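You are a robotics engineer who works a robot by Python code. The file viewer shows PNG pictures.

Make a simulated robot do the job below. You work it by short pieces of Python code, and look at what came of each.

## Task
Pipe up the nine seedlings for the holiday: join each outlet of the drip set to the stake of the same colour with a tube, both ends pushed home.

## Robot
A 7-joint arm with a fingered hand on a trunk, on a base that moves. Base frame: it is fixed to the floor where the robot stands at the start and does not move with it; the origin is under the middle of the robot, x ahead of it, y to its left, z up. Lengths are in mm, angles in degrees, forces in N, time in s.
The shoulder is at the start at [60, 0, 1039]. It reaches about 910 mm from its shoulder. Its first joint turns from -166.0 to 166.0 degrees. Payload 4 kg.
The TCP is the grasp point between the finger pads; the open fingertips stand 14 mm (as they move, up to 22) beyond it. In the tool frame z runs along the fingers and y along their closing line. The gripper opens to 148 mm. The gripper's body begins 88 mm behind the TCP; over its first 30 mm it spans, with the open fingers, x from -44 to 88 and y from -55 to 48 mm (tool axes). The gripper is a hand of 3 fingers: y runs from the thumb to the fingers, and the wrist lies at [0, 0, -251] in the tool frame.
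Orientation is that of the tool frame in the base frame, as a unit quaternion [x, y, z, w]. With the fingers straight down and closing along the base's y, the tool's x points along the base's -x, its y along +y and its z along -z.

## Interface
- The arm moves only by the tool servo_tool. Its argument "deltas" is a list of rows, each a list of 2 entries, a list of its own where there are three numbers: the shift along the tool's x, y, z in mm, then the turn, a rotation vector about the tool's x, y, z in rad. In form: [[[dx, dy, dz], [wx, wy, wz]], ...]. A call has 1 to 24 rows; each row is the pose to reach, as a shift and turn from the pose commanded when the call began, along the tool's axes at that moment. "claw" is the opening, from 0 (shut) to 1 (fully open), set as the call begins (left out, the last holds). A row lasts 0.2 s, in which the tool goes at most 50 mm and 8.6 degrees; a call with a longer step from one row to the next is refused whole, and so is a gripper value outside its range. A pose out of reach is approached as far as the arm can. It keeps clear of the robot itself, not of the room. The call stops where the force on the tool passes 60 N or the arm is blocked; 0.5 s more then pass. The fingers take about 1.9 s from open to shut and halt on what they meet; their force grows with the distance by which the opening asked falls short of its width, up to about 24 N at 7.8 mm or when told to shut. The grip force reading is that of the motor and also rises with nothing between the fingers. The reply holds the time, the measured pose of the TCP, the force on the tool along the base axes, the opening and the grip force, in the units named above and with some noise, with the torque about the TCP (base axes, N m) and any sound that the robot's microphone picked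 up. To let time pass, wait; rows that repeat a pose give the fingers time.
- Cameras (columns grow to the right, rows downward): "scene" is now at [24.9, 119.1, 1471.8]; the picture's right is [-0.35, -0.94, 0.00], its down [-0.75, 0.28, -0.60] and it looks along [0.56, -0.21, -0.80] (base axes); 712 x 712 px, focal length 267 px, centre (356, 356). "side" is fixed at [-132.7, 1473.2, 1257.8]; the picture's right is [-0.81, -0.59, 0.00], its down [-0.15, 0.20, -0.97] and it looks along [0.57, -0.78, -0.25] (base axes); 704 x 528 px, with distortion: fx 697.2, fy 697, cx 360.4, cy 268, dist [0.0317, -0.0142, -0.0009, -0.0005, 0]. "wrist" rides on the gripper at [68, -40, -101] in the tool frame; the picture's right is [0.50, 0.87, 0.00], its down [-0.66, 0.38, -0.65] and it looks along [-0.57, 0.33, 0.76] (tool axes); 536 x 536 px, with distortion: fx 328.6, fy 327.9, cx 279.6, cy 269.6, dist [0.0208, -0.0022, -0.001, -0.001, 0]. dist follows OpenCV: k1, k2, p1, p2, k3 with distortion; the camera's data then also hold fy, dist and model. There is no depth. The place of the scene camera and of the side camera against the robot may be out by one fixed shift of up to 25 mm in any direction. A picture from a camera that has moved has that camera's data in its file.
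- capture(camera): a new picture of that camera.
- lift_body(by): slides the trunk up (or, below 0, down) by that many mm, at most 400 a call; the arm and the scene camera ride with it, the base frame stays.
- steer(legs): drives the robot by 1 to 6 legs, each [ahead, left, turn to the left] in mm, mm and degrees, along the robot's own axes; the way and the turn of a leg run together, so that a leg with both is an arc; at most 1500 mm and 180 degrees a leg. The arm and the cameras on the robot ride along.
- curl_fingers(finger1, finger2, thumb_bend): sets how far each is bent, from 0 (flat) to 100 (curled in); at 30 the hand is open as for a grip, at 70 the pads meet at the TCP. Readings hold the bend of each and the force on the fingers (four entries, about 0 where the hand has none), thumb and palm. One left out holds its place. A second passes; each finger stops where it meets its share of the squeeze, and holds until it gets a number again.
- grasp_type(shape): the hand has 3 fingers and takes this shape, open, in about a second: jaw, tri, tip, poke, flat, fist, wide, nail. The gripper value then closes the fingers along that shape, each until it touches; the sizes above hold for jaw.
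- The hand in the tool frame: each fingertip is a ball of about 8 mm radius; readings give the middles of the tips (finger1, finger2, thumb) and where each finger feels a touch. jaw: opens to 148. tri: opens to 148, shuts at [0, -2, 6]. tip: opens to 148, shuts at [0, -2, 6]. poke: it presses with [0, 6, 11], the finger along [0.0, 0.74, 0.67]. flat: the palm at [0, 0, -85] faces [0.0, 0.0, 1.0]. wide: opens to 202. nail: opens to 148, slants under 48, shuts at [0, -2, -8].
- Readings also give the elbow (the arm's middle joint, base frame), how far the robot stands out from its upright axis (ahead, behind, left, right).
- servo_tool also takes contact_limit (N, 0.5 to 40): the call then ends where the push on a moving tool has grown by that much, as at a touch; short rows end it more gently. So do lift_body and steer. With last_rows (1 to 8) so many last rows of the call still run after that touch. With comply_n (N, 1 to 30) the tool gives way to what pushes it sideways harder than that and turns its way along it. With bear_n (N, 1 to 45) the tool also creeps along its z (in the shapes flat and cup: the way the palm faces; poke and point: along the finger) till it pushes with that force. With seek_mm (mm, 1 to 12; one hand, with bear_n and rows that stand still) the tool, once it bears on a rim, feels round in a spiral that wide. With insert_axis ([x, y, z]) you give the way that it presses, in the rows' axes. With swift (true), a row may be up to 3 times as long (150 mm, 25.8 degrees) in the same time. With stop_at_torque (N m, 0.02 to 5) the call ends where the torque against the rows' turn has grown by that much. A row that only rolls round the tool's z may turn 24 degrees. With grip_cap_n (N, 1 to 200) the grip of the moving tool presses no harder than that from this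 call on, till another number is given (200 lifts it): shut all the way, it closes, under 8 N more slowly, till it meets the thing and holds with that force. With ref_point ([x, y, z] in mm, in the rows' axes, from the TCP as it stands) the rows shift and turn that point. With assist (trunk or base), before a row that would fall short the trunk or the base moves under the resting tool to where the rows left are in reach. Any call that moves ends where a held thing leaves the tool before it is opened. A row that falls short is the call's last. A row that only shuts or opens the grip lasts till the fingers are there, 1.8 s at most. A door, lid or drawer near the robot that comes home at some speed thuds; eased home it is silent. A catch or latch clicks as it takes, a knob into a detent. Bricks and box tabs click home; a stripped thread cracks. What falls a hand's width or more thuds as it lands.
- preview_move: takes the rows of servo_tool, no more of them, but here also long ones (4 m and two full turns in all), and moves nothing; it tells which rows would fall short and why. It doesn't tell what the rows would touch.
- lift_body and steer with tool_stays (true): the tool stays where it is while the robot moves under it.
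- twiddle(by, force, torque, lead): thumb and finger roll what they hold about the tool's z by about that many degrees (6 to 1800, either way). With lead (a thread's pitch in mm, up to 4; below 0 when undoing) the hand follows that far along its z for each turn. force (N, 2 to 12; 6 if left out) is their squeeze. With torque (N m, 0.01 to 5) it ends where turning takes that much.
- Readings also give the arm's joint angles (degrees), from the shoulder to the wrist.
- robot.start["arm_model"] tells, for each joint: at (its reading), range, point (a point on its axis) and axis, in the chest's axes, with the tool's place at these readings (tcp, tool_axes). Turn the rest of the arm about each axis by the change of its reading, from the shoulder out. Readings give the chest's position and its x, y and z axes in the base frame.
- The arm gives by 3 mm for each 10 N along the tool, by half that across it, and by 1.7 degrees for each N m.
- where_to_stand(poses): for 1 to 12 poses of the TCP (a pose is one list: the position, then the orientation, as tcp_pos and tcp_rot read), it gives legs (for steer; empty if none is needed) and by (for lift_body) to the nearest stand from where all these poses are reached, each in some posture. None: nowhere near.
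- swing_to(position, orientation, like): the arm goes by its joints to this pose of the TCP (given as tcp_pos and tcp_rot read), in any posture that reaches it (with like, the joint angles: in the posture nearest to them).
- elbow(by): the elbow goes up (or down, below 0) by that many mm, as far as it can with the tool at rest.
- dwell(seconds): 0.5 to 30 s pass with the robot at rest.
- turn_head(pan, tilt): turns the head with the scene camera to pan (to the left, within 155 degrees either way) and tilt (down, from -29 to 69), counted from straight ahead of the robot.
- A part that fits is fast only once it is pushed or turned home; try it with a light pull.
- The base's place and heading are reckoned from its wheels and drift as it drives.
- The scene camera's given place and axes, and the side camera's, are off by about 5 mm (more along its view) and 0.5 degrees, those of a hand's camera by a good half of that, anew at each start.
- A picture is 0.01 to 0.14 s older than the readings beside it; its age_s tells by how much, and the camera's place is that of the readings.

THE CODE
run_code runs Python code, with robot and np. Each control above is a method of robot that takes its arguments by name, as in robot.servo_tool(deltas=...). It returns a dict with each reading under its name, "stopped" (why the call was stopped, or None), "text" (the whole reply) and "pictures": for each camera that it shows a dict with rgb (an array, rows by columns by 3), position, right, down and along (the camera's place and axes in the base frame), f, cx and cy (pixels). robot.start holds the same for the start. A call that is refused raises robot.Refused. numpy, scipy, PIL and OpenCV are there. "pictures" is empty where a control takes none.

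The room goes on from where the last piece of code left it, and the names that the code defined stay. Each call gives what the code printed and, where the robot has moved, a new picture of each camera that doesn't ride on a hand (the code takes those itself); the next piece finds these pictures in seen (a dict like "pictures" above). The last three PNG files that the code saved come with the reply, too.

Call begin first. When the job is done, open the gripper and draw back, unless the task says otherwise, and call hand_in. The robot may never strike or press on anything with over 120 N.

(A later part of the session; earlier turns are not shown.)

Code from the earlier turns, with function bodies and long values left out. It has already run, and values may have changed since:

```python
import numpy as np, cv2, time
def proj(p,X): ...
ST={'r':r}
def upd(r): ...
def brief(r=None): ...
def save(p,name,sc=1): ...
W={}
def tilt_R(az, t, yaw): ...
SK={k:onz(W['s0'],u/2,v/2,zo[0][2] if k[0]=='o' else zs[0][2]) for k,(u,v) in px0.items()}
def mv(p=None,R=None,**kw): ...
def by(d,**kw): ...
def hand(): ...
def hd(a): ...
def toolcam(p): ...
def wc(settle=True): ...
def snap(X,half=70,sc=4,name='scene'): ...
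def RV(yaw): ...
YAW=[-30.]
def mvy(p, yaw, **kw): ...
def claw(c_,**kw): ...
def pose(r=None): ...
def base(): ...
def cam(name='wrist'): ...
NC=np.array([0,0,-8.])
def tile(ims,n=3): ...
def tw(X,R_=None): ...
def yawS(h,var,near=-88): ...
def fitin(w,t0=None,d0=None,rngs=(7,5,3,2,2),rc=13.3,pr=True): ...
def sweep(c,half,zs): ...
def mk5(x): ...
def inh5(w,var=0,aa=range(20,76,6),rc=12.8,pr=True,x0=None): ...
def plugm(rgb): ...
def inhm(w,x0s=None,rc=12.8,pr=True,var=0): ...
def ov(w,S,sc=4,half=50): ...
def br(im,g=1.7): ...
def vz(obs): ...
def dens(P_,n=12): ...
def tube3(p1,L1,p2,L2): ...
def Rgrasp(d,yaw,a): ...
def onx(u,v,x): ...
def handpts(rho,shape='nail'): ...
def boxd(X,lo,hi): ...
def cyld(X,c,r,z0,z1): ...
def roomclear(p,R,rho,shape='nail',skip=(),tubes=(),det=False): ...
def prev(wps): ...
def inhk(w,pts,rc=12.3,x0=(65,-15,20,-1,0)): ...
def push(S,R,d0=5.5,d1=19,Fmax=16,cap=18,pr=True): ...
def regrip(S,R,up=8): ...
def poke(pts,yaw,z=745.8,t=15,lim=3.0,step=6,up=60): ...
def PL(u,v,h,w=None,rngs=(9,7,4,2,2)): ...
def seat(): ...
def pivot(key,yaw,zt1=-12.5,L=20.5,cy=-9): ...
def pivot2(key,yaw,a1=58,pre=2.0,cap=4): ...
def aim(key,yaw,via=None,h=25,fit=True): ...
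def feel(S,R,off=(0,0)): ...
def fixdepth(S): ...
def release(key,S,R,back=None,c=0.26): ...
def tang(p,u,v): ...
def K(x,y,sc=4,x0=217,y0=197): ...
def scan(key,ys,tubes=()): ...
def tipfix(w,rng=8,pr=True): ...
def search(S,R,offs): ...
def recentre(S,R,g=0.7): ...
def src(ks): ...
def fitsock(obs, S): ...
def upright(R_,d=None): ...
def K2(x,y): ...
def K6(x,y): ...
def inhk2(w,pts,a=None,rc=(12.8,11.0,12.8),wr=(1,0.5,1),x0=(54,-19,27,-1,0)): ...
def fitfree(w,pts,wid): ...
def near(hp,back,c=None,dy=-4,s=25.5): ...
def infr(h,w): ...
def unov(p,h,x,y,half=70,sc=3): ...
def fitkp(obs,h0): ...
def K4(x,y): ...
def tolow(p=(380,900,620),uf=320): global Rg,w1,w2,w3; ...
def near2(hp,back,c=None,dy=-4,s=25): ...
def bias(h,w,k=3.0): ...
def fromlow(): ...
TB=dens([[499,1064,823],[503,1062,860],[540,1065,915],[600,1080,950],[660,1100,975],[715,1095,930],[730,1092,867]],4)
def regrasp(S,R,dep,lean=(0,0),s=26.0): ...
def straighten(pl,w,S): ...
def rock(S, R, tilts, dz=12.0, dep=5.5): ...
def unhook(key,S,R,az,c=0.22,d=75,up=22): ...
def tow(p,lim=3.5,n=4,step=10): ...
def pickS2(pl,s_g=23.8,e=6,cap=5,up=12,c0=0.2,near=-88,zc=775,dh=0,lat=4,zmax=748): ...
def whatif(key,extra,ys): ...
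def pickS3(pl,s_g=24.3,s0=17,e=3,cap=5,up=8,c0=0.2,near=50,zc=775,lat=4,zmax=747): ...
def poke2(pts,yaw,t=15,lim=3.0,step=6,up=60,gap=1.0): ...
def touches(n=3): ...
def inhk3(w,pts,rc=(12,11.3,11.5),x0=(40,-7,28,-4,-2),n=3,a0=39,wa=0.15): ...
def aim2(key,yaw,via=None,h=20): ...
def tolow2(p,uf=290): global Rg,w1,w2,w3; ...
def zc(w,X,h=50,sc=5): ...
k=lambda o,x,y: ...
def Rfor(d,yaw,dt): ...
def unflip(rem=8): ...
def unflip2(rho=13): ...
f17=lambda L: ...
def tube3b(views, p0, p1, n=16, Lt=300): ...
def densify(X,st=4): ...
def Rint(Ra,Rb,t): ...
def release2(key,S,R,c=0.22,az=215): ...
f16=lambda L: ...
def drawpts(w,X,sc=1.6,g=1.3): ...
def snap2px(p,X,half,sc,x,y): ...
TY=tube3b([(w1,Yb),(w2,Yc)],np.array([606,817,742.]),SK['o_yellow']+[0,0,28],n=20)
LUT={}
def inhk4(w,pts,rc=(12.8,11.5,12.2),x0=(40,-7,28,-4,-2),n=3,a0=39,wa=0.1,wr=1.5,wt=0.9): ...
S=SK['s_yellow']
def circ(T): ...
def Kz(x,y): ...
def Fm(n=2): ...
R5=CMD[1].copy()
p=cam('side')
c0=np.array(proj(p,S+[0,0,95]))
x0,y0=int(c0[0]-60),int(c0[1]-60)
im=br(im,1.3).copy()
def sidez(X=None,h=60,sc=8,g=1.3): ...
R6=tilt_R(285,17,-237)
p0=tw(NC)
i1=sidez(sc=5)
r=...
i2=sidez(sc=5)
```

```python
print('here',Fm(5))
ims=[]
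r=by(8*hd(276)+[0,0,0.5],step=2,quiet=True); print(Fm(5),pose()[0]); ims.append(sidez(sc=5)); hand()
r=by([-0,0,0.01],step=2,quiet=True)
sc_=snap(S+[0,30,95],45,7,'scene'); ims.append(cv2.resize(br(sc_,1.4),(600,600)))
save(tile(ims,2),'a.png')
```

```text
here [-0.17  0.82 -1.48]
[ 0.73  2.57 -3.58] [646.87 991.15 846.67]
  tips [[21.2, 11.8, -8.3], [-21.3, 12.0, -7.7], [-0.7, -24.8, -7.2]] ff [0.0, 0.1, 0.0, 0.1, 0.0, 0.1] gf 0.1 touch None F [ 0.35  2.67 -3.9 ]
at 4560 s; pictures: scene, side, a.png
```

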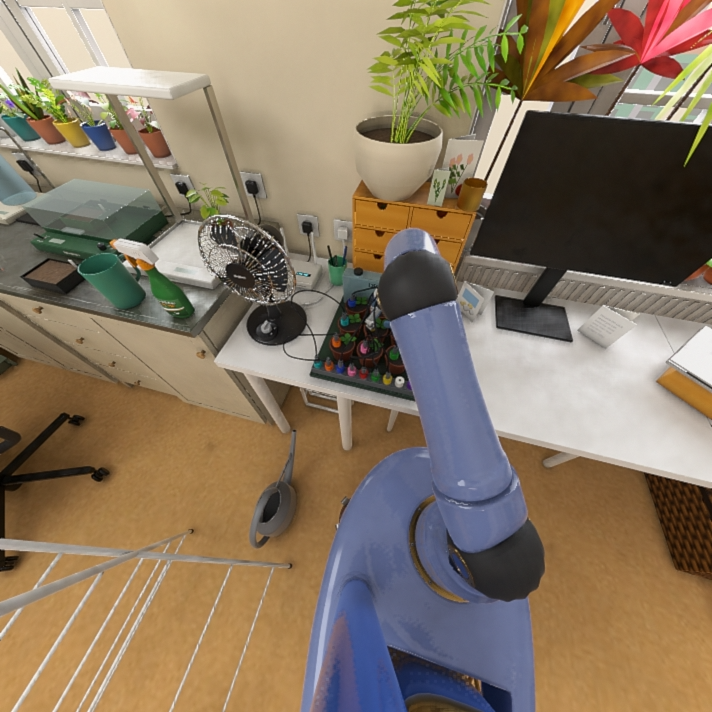

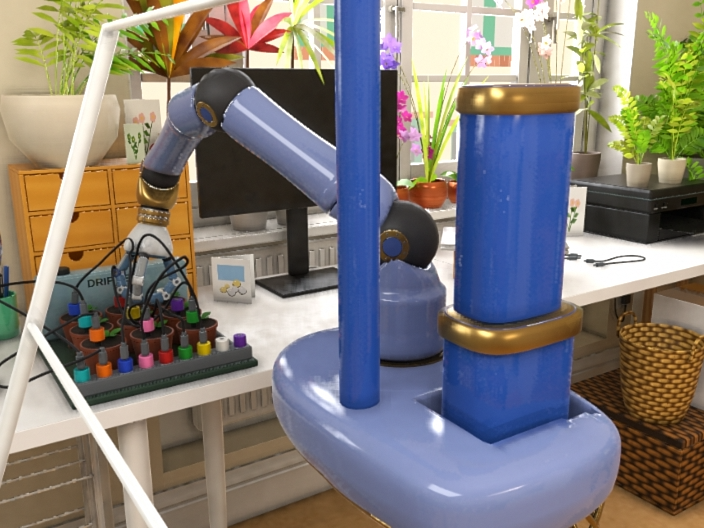

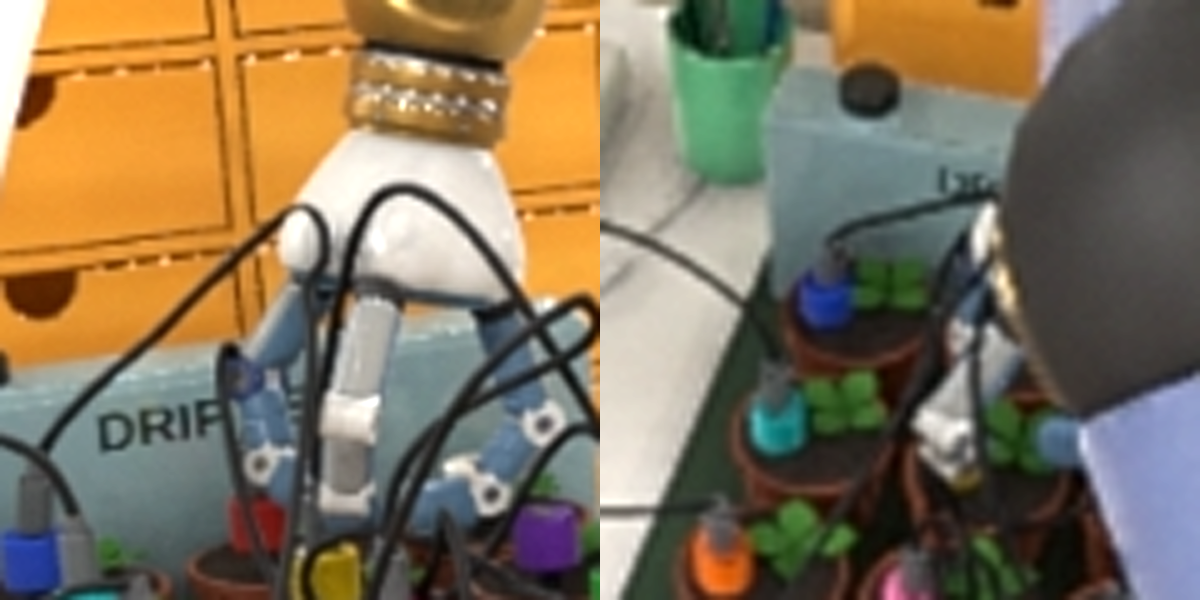

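```python
r=mv(np.array([645.7,1006,843.0]),R5,step=3,astep=2.5,quiet=True); print(Fm(2)); ims=[sidez(sc=5)]
p0=tw(NC)
R7=tilt_R(350,20,-237)
print(prev([(p0+[3,0,0]-R7@NC,R7)]) if False else '')
r=mv(p0+[4,0,0],R7,ref=NC,step=3,astep=2,contact_limit=4,quiet=True); print(Fm(2),pose()[0],tw([0,-45,-110])); brief(ST['r']); ims.append(sidez(sc=5))
save(tile(ims,2),'a.png'); save(wc(),'b.png',1.3)
```

```text
[ 0.36 -0.33 -0.15]

[-0.56 -0.85  0.05] [ 647.56 1006.2   844.37] [ 719.88 1024.17  936.95]
t 4565.9 pos [ 647.56 1006.2   844.37] F [ 0.48 -1.1  -0.6 ] w 32.7 gf 0.0 q [-36, 66, -36, 48, 40, 93, 156] stop None
at 4566 s; pictures: scene, side, a.png, b.png
```

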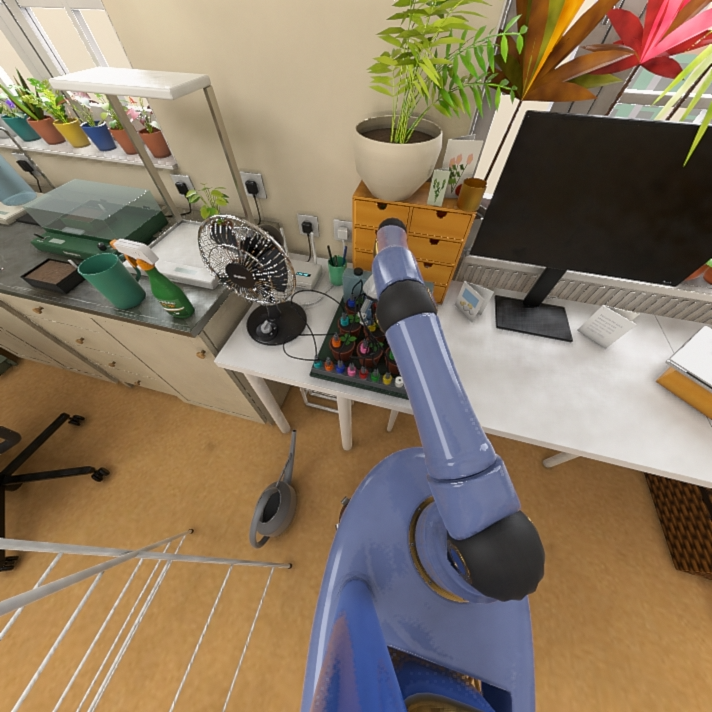

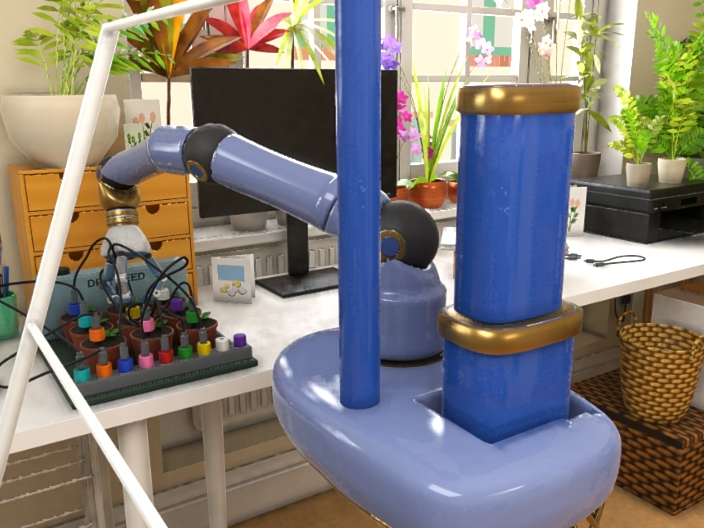

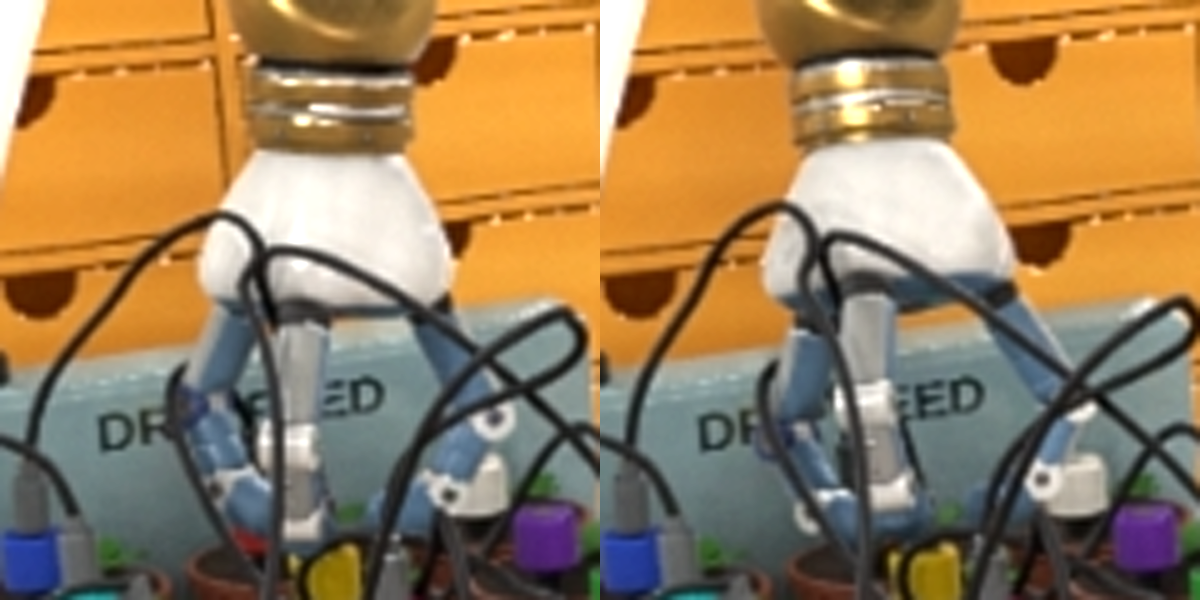

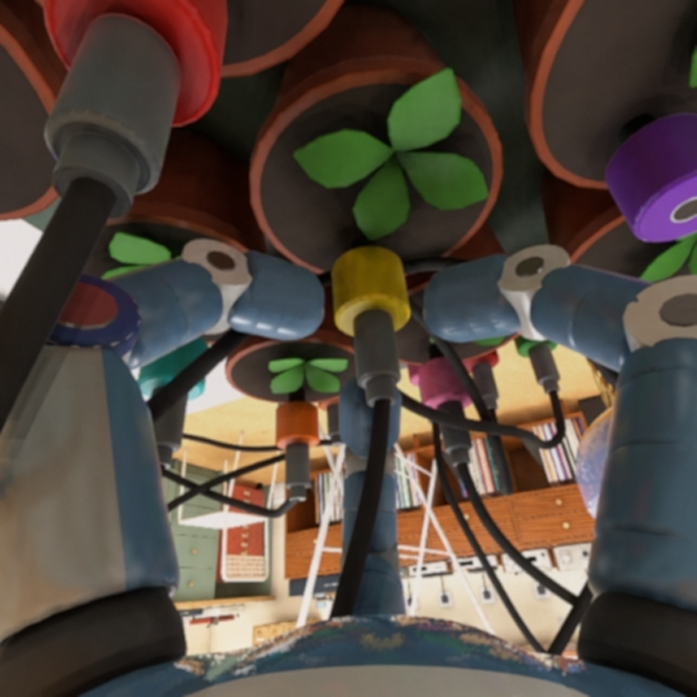

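```python
import inspect
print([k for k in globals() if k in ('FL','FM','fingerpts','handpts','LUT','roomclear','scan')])
print(type(LUT), getattr(LUT,'shape',None))
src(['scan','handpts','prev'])
w=wc(); q=toolcam(w)
def ray(q,uv):
    d=q['along']+(uv[0]-q['cx'])/q['f']*q['right']+(uv[1]-q['cy'])/q['f']*q['down']; return d/np.linalg.norm(d)
for uv in [(65,235),(171,201)]:
    d=ray(q,uv); t=(10-q['position'][0])/d[0]; X=q['position']+t*d; X[0]=0; print(X, tw(X))
print(roomclear(*pose(),24,'nail',['s_yellow'],[]))
```

```text
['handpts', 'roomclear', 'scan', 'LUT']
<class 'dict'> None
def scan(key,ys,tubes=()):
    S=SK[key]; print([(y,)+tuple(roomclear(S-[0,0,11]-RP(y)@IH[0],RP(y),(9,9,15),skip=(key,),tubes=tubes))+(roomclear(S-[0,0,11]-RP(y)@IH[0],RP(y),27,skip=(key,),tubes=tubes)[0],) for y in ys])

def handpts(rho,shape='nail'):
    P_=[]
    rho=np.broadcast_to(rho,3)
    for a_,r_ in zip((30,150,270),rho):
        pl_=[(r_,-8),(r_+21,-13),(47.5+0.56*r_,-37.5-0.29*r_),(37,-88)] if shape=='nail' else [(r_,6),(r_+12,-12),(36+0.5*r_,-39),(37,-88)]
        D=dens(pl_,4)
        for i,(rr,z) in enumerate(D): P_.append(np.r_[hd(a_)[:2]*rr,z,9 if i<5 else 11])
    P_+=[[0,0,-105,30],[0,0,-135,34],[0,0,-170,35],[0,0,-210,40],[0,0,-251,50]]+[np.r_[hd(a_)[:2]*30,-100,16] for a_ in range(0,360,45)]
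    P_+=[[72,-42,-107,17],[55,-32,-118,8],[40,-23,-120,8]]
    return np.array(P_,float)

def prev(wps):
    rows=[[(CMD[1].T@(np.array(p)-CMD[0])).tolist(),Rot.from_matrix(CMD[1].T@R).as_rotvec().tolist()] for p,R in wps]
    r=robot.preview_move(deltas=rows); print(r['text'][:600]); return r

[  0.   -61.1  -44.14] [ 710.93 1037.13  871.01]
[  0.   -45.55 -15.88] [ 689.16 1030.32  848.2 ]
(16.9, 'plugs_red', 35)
at 4567 s; pictures: scene, side
```

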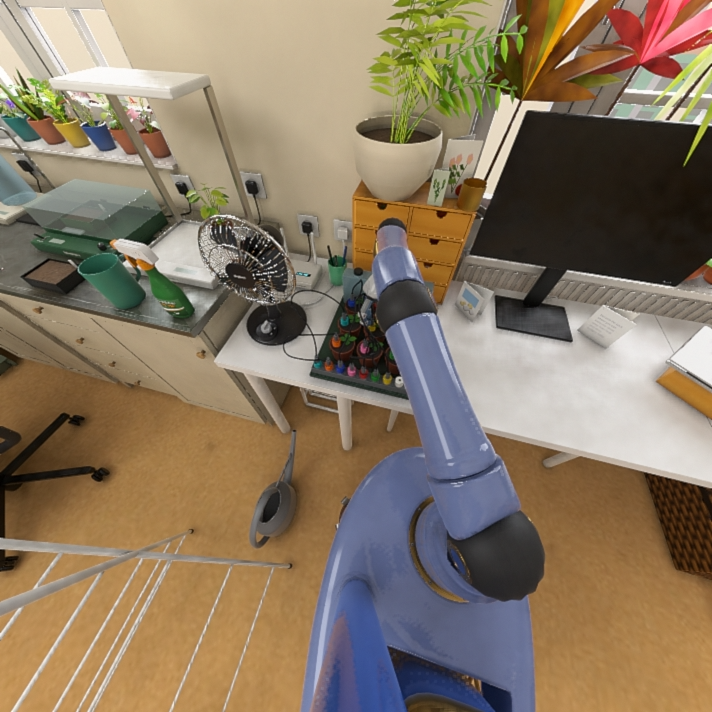

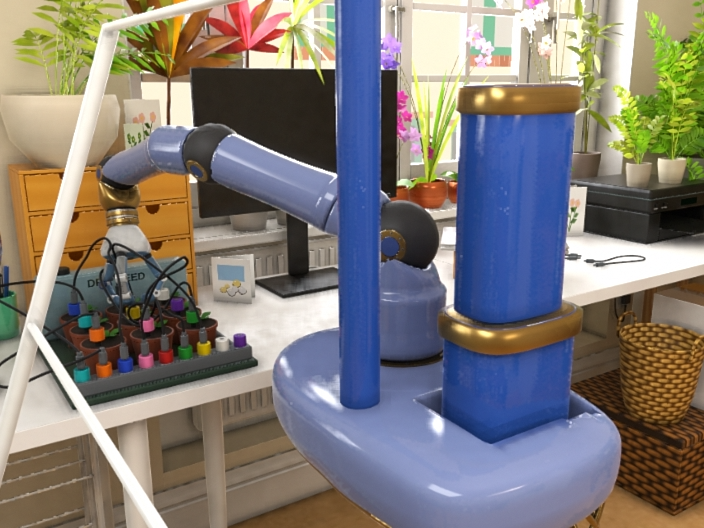

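```python
p0=tw(NC); ims=[]
R8=tilt_R(330,20,-240)
tgt=p0+[-2,-14,3]
print(roomclear(tgt-R8@NC,R8,24,'nail',['s_yellow'],[]))
r=mv(tgt,R8,ref=NC,step=3,astep=2,contact_limit=3.5,quiet=True); F=Fm(3); print(F,pose()[0],tw([0,-45,-110])); ims.append(sidez(sc=5))
if np.linalg.norm(F)<1.6:
    tgt=p0+[-3,-32,10]; print(roomclear(tgt-R8@NC,R8,24,'nail',['s_yellow'],[]))
    r=mv(tgt,R8,ref=NC,step=3,astep=2,contact_limit=3.5,quiet=True); F=Fm(3); print(F,pose()[0],tw([0,-45,-110]))
ims.append(sidez(sc=5))
save(tile(ims,2),'a.png'); save(wc(),'b.png',1.3)
```

```text
(5.3, 'plugs_red', 34)
[ 0.27  0.12 -0.47] [646.88 991.37 846.47] [717.04 995.84 942.29]
(6.2, 'plugs_red', 34)
[-0.56  0.12  0.6 ] [643.79 975.05 854.97] [713.96 979.51 950.79]
at 4574 s; pictures: scene, side, a.png, b.png
```

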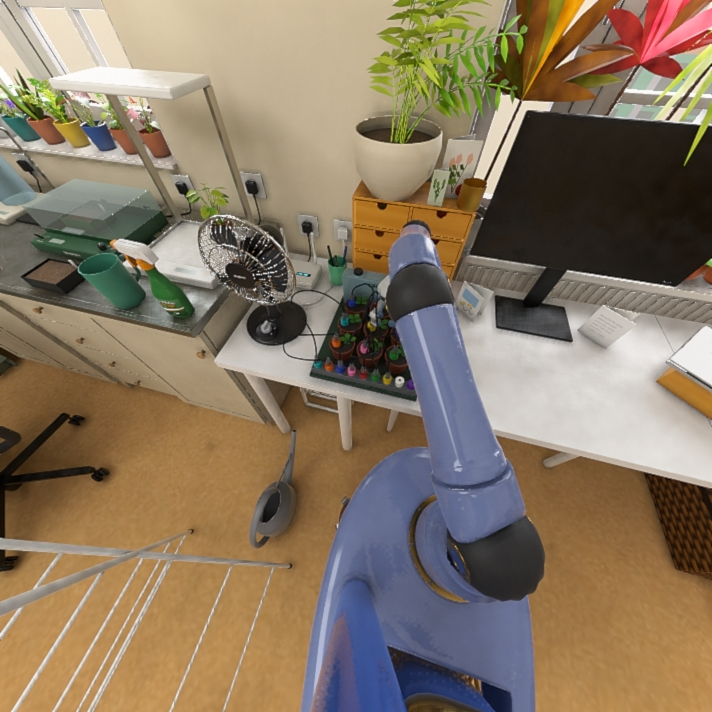

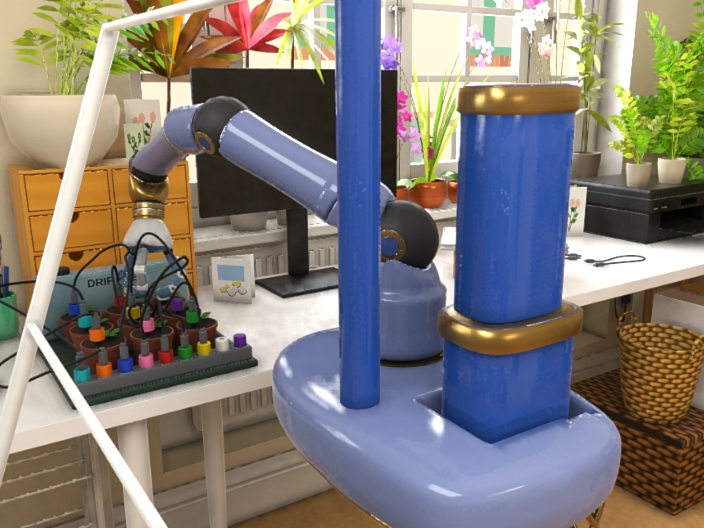

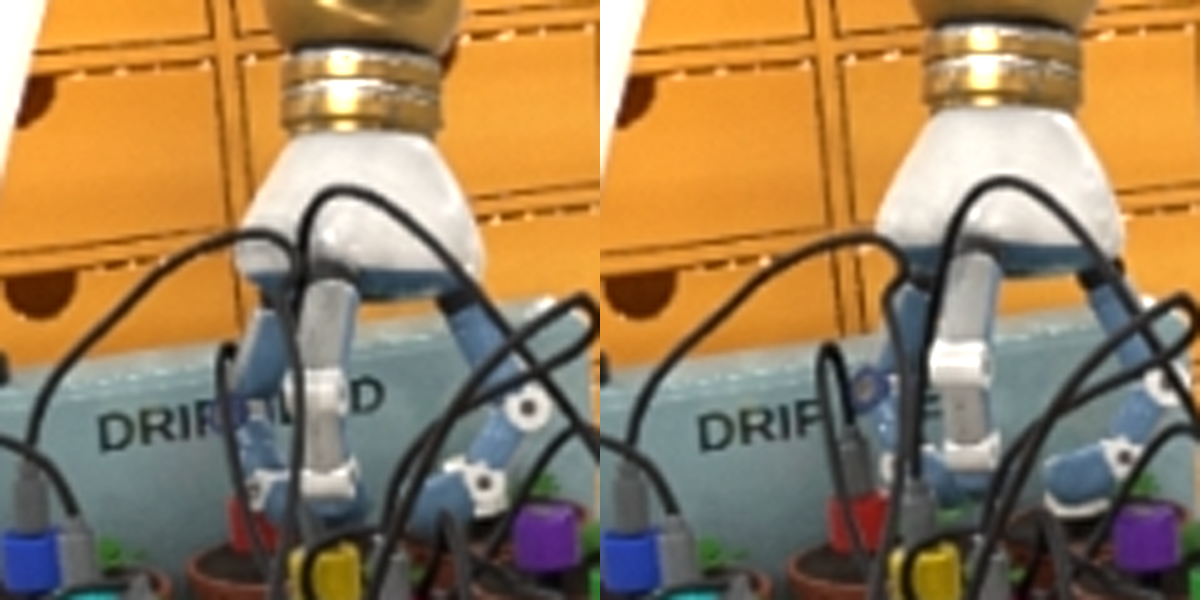

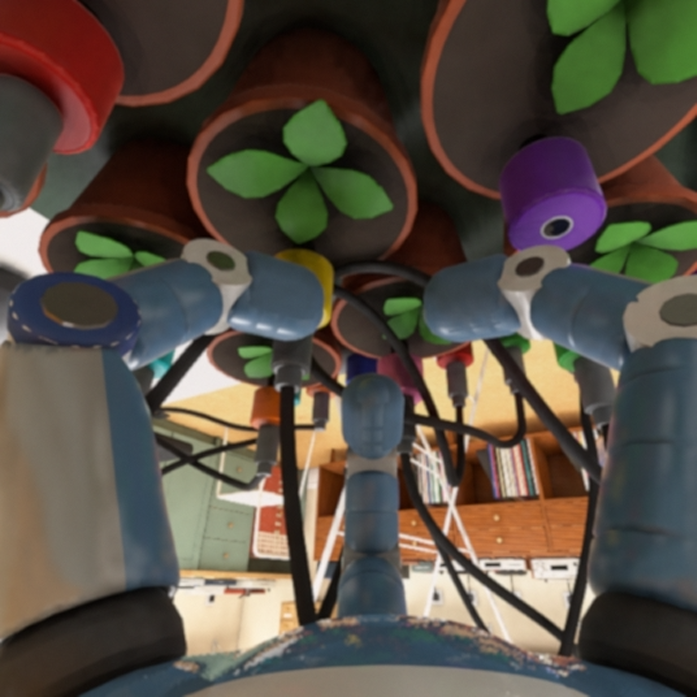

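```python
r=by(45*hd(295)+[0,0,14],step=4,contact_limit=3,quiet=True); F=Fm(2); print(F,pose()[0]); ims=[sidez(S+[0,-40,95],h=75,sc=4)]
if np.linalg.norm(F)<1.6 and not r['stopped']:
    r=mv(pose()[0]+[5,-25,70],tilt_R(330,6,-235),step=5,astep=2,contact_limit=3,quiet=True); F=Fm(2); print(F,pose()[0])
ims.append(sidez(S+[0,-40,95],h=75,sc=4))
save(tile(ims,2),'a.png'); save(wc(),'b.png',1.3)
```

```text
[-0.54  0.85  0.75] [664.58 935.03 868.27]
[-0.18  0.03 -0.2 ] [667.79 910.87 937.57]
at 4583 s; pictures: scene, side, a.png, b.png
```

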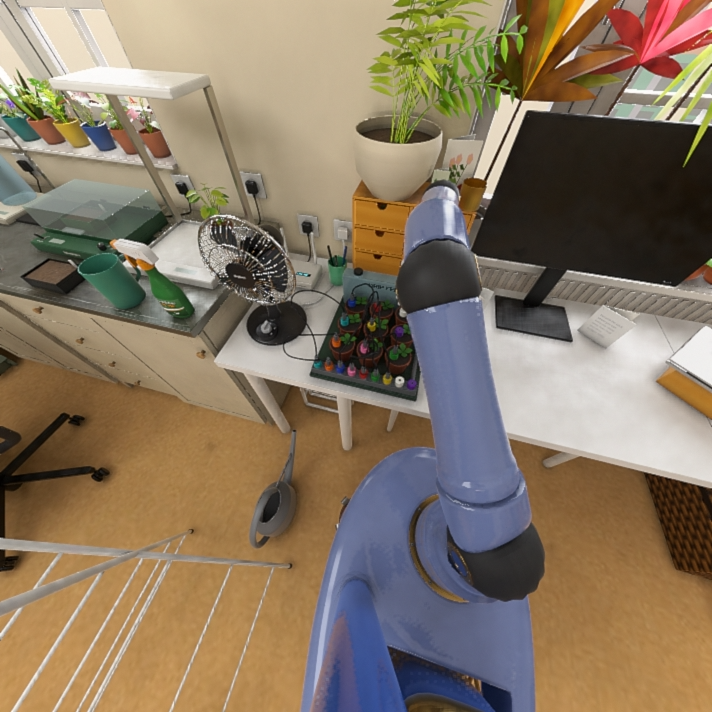

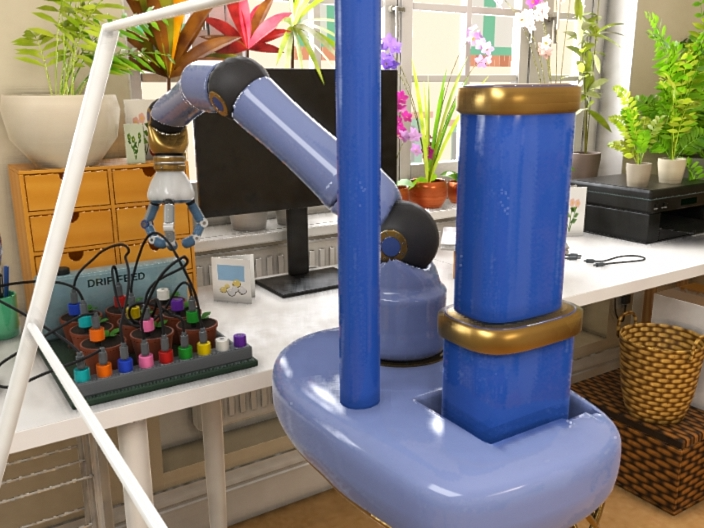

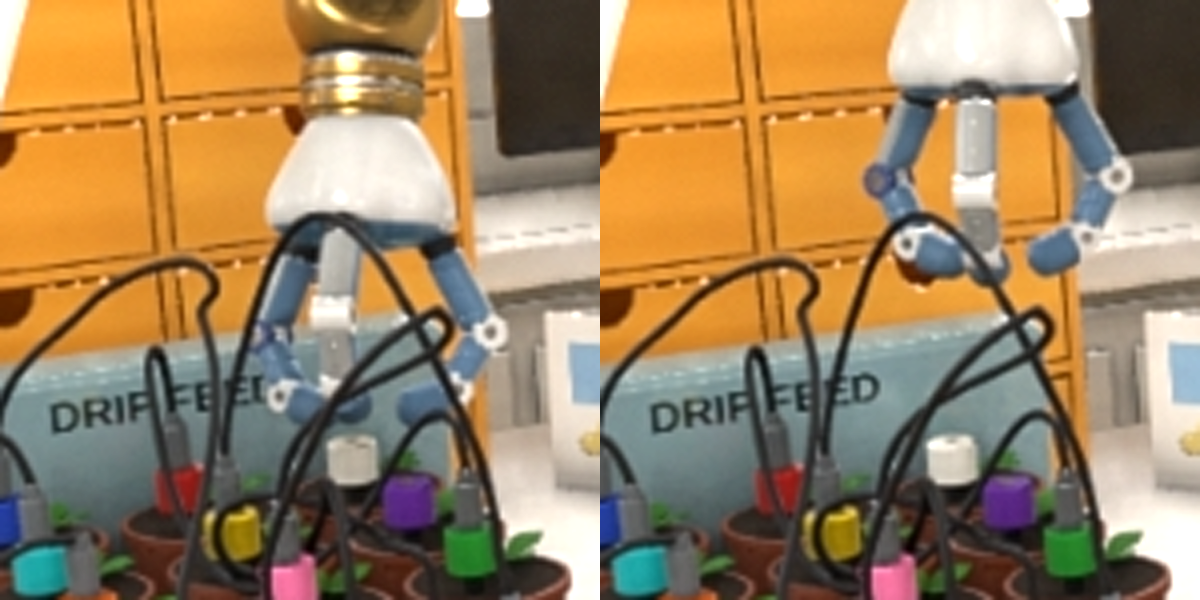

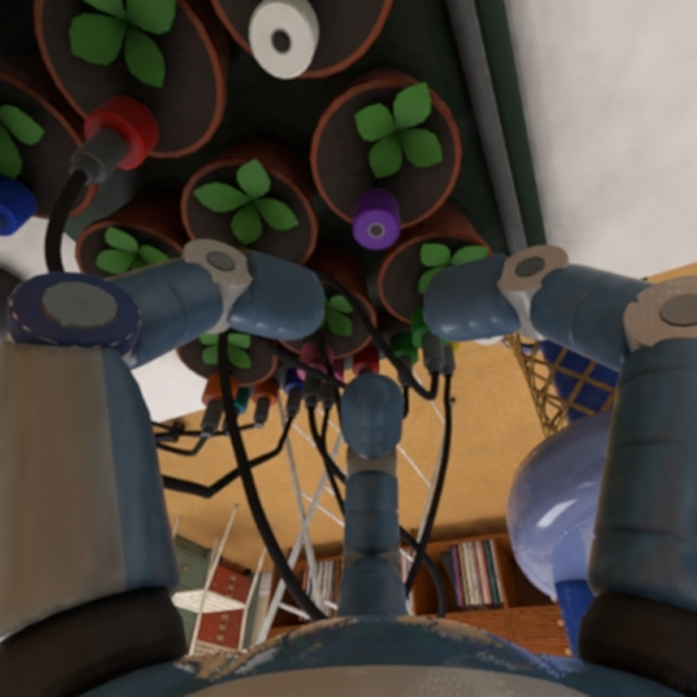

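```python
r=mv(np.array([660,880,1060.]),RV(-235),step=12,astep=4,contact_limit=4,quiet=True); YAW[0]=-235 if isinstance(YAW,list) else None
print(YAW, base())
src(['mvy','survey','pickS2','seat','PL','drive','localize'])
```

```text
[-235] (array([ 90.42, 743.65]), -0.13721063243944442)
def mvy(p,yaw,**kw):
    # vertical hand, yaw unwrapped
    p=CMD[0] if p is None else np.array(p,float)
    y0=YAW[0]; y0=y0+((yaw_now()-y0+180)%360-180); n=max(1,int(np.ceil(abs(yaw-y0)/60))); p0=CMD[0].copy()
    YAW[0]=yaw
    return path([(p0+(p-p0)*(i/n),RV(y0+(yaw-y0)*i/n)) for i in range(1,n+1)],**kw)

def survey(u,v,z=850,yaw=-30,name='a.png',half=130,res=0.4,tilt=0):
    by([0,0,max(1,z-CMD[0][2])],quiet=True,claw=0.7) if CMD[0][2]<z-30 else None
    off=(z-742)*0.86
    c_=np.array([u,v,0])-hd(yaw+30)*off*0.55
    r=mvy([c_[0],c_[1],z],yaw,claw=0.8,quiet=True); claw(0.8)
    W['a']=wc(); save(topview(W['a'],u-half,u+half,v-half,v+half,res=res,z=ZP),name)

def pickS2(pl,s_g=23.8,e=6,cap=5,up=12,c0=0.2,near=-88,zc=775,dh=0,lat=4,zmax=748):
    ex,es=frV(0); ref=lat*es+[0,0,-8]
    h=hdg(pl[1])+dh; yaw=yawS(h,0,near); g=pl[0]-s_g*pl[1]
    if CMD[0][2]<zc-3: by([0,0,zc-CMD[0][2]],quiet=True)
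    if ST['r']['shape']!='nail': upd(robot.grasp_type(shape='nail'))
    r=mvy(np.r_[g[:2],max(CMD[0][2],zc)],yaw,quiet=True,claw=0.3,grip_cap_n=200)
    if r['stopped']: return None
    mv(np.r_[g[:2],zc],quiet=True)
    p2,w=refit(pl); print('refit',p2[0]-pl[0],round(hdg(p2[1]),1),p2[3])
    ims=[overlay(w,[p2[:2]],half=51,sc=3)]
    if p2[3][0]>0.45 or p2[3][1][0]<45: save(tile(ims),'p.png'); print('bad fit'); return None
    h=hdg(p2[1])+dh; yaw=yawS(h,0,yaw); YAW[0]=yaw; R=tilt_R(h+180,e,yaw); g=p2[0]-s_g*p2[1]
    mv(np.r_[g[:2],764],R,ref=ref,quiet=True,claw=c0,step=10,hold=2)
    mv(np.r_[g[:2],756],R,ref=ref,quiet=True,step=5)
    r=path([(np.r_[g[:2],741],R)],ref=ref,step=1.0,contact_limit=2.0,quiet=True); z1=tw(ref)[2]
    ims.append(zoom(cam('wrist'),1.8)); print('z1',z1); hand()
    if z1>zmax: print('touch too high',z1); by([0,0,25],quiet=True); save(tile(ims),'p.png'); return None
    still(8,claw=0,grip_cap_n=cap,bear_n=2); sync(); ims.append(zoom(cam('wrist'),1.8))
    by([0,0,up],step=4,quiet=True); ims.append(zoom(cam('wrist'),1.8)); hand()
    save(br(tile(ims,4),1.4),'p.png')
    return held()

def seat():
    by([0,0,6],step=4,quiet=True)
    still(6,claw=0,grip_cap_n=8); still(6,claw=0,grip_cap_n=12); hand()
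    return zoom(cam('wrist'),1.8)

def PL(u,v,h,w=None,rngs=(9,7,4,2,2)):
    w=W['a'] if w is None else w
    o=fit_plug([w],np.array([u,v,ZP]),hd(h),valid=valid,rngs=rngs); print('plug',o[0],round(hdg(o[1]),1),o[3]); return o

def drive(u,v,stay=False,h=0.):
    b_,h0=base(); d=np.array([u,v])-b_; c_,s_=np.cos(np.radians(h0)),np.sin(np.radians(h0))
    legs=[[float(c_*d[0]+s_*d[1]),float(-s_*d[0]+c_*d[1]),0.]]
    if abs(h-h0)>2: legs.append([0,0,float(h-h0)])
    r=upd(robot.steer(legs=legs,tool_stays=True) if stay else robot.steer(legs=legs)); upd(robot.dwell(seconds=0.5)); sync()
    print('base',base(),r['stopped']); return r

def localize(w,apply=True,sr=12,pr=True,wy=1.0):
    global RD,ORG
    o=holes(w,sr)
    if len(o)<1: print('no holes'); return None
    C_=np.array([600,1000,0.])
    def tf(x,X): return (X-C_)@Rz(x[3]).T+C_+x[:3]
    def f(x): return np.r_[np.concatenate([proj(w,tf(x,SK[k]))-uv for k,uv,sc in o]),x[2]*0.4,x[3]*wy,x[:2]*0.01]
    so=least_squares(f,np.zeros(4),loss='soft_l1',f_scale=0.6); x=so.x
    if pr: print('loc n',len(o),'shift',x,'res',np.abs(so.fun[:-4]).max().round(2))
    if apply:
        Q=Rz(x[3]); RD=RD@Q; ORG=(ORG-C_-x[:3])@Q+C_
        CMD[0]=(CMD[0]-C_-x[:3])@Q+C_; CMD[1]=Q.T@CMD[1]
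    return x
at 4588 s; pictures: scene, side
```

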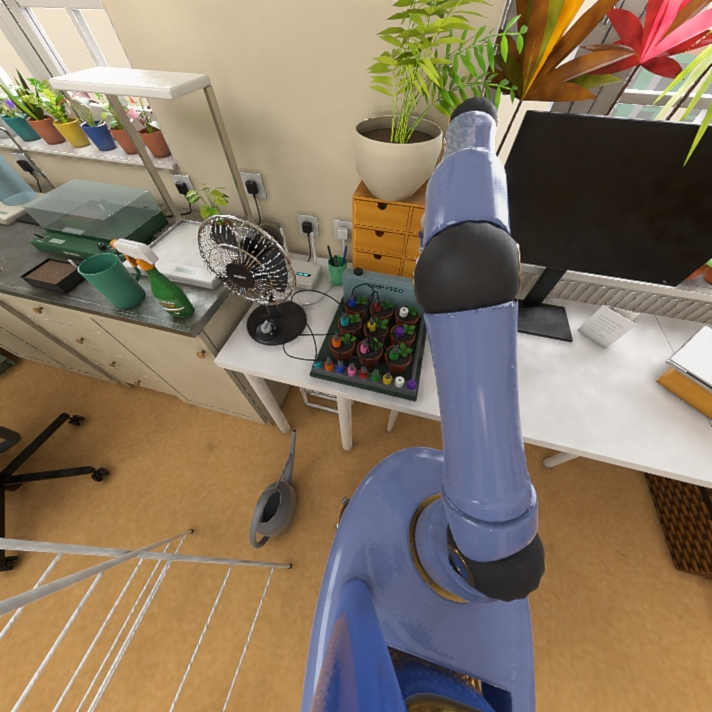

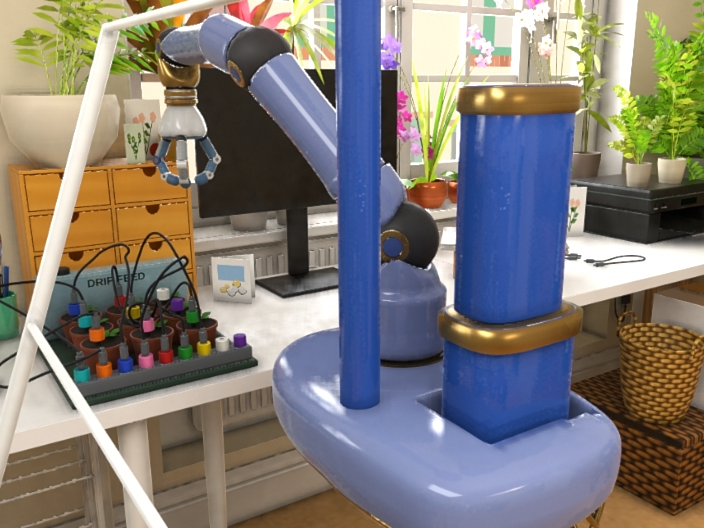

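```python
mvy([650,890,1020],-225,quiet=True,claw=0.85); claw(0.85); W['t1']=wc(); save(W['t1'],'a.png',1.6)
mvy([600,760,1020],-100,quiet=True); r=mvy([560,790,1000],35,quiet=True); brief(r); W['t2']=wc(); save(W['t2'],'b.png',1.6)
W['ts']=cam('side'); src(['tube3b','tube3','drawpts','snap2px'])
```

```text
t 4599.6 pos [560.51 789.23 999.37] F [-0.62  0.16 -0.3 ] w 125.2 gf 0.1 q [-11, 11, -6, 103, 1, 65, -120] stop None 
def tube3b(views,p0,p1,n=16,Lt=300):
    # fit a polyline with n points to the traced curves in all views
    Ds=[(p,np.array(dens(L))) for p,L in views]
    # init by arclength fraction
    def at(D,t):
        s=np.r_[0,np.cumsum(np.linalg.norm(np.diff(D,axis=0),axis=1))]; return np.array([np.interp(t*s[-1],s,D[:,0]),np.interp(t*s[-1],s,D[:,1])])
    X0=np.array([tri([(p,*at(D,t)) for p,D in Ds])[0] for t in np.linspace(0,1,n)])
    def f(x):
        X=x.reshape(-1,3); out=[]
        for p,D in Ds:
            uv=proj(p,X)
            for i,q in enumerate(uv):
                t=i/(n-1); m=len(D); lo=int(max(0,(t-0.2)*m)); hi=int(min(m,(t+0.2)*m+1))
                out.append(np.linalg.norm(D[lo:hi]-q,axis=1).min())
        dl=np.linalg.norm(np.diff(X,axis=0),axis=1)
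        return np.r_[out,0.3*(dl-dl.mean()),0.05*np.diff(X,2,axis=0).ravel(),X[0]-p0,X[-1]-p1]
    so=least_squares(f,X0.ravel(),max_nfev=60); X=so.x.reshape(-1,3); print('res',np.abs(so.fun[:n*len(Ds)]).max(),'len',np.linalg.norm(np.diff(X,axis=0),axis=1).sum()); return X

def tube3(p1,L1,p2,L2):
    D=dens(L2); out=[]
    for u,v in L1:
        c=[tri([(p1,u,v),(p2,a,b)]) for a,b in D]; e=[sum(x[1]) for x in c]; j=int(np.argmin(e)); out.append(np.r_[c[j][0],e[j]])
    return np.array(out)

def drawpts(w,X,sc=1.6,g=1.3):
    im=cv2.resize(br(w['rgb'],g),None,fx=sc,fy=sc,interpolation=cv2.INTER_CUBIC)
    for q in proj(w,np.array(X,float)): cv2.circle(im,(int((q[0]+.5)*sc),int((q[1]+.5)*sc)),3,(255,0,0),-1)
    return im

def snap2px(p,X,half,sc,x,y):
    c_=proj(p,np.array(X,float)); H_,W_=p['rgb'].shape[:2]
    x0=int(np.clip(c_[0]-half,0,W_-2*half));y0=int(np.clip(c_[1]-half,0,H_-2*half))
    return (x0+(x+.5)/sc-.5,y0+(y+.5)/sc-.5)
at 4600 s; pictures: scene, side, a.png, b.png
```

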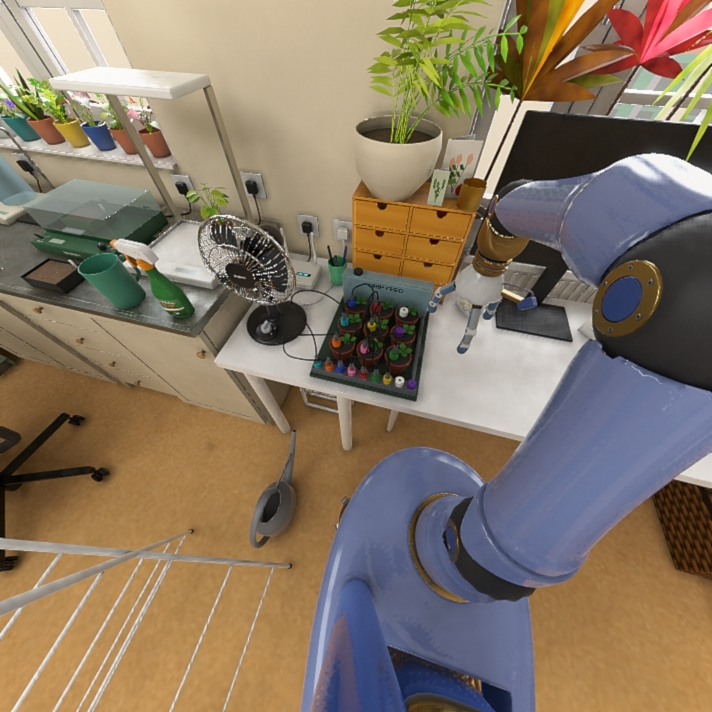

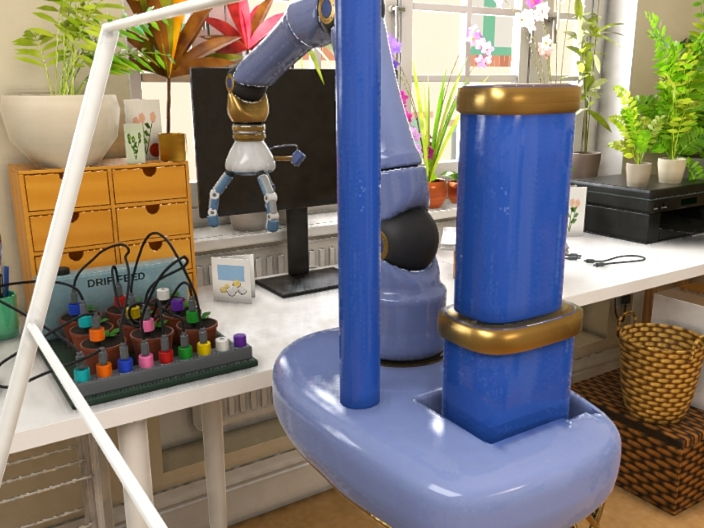

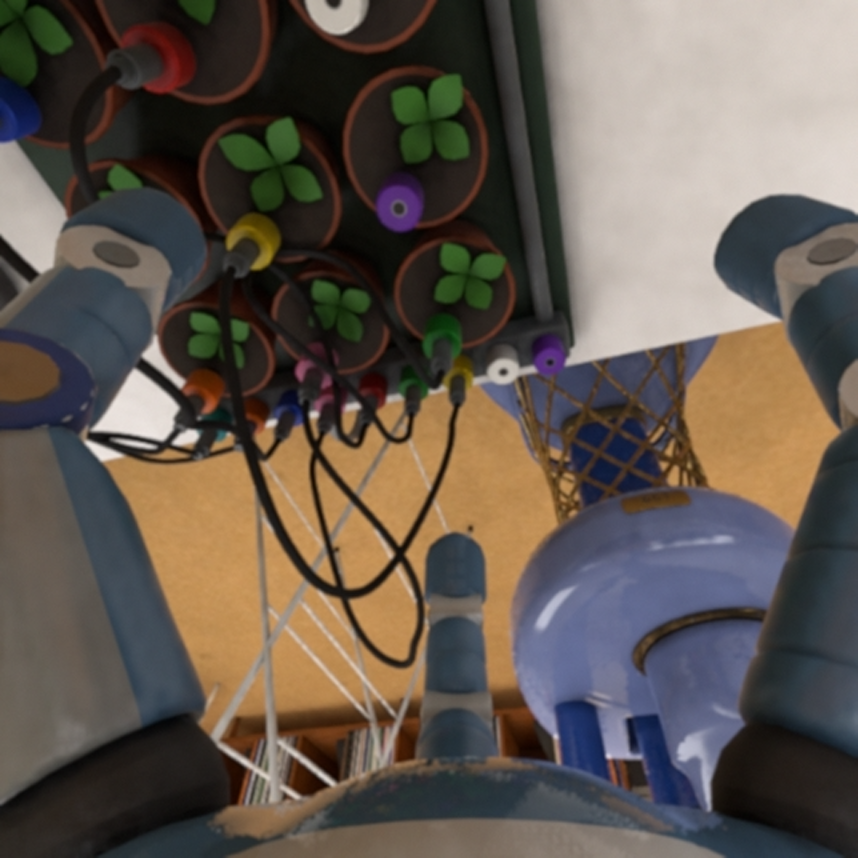

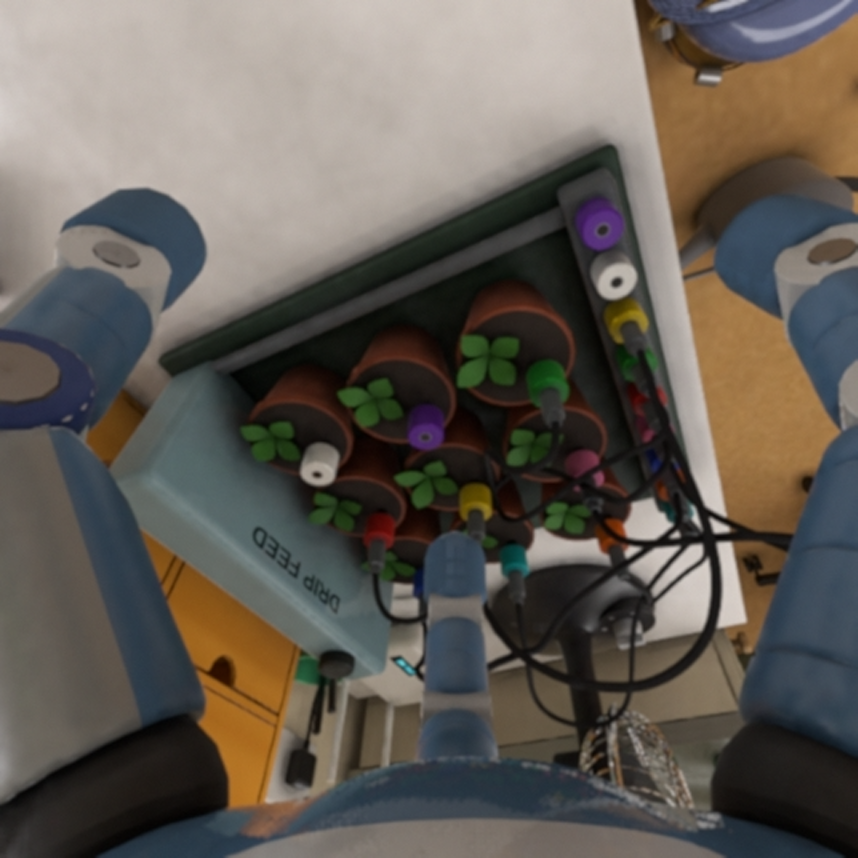

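```python
L1=np.array([(228,275),(227,330),(236,400),(255,480),(285,550),(315,586),(345,595),(378,582),(410,540),(435,490),(452,440),(457,405)])/1.6
L2=np.array([(478,548),(483,600),(510,645),(555,677),(620,688),(675,670),(708,630),(716,580),(703,510),(680,440),(655,385),(638,348)])/1.6
TY=tube3b([(W['t1'],L1),(W['t2'],L2)],SK['s_yellow']+[0,0,28],SK['o_yellow']+[0,0,28] if 'o_yellow' in SK else SK['yellow']+[0,0,28],n=14); print(TY.round(0)); print(SK.keys())
mvy([520,700,1000],-60,quiet=True)
print(ST['r']['text'][-900:])
```

```text
Traceback (most recent call last):
  File "code520", line 3, in <module>
    TY=tube3b([(W['t1'],L1),(W['t2'],L2)],SK['s_yellow']+[0,0,28],SK['o_yellow']+[0,0,28] if 'o_yellow' in SK else SK['yellow']+[0,0,28],n=14); print(TY.round(0)); print(SK.keys())
  File "code417", line 12, in tube3b
    X0=np.array([tri([(p,*at(D,t)) for p,D in Ds])[0] for t in np.linspace(0,1,n)])
                 ~~~^^^^^^^^^^^^^^^^^^^^^^^^^^^^^^
  File "code2", line 23, in tri
    o,d=ray(p,u,v); M=np.eye(3)-np.outer(d,d); A+=M;b+=M@o; rs.append((o,M))
        ~~~^^^^^^^
TypeError: ray() takes 2 positional arguments but 3 were given
at 4600 s; pictures: none, as the robot has not moved
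```

```python
import linecache
hits=[]
for k,v in list(linecache.cache.items()):
    if str(k).startswith('code') and len(v)>=3:
        L=v[2]
        for i,l in enumerate(L):
            if l.startswith('def ray('): hits.append((k,''.join(L[i:i+9])))
for h in hits: print(h[0]); print(h[1])
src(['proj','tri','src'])
```

```text
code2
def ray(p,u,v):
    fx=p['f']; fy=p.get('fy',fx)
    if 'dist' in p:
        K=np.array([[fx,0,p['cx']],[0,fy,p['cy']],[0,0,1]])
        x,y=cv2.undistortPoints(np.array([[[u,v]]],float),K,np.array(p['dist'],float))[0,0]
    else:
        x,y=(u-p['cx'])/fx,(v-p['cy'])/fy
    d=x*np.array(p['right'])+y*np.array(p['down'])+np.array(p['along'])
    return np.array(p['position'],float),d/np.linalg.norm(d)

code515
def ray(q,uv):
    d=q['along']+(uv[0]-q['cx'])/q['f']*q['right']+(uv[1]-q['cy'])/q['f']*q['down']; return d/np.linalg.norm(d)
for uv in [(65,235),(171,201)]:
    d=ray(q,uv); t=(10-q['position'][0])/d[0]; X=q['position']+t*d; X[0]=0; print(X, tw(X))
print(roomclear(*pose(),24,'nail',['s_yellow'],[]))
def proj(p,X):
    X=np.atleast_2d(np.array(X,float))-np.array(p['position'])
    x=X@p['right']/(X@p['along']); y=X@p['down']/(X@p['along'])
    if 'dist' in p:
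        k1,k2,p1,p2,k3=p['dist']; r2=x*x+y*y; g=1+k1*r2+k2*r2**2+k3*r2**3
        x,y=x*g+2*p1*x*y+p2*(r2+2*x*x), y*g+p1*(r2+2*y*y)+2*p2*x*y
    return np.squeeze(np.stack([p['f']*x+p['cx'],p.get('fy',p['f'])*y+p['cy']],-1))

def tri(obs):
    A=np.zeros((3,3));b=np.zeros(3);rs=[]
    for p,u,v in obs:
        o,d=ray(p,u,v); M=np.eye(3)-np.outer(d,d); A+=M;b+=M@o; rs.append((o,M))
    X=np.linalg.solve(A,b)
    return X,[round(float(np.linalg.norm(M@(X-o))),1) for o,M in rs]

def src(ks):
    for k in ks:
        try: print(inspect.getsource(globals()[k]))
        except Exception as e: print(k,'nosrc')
at 4600 s; pictures: none, as the robot has not moved
```

```python
exec(hits[0][1])
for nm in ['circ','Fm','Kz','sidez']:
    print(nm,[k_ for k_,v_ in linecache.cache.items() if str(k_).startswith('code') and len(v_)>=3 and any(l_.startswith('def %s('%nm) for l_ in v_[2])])
print(list(SK.keys()))
ko=[k_ for k_ in SK if 'yellow' in k_ and k_!='s_yellow'][0]
TY=tube3b([(W['t1'],L1),(W['t2'],L2)],SK['s_yellow']+[0,0,28],SK[ko]+[0,0,28],n=14); print(TY.round(0))
```

```text
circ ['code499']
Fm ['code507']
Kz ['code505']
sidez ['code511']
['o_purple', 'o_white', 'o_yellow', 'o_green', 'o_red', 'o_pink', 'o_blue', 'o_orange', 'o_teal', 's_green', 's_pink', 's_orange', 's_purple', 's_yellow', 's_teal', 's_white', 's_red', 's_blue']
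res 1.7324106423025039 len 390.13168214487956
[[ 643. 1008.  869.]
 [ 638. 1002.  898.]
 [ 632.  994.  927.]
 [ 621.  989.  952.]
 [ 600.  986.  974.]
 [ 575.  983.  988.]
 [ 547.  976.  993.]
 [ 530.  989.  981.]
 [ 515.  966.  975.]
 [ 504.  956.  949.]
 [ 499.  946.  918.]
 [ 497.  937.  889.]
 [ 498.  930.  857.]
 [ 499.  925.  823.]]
at 4600 s; pictures: none, as the robot has not moved
```

```python
TY=np.delete(TY,7,0)
r=mvy([520,690,1020],-60,quiet=True,claw=0.5); brief(r)
r=upd(robot.turn_head(pan=-55,tilt=50)); p=cam('scene'); save(p,'a.png',1.4); print(p['position'])
```

```text
t 4603.2 pos [ 520.3   689.47 1019.97] F [-0.75  0.22  0.5 ] w 74.0 gf 0.1 q [-8, 4, -18, 108, 2, 68, -40] stop None 
[  84.72  815.65 1465.17]
at 4605 s; pictures: scene, side, a.png
```

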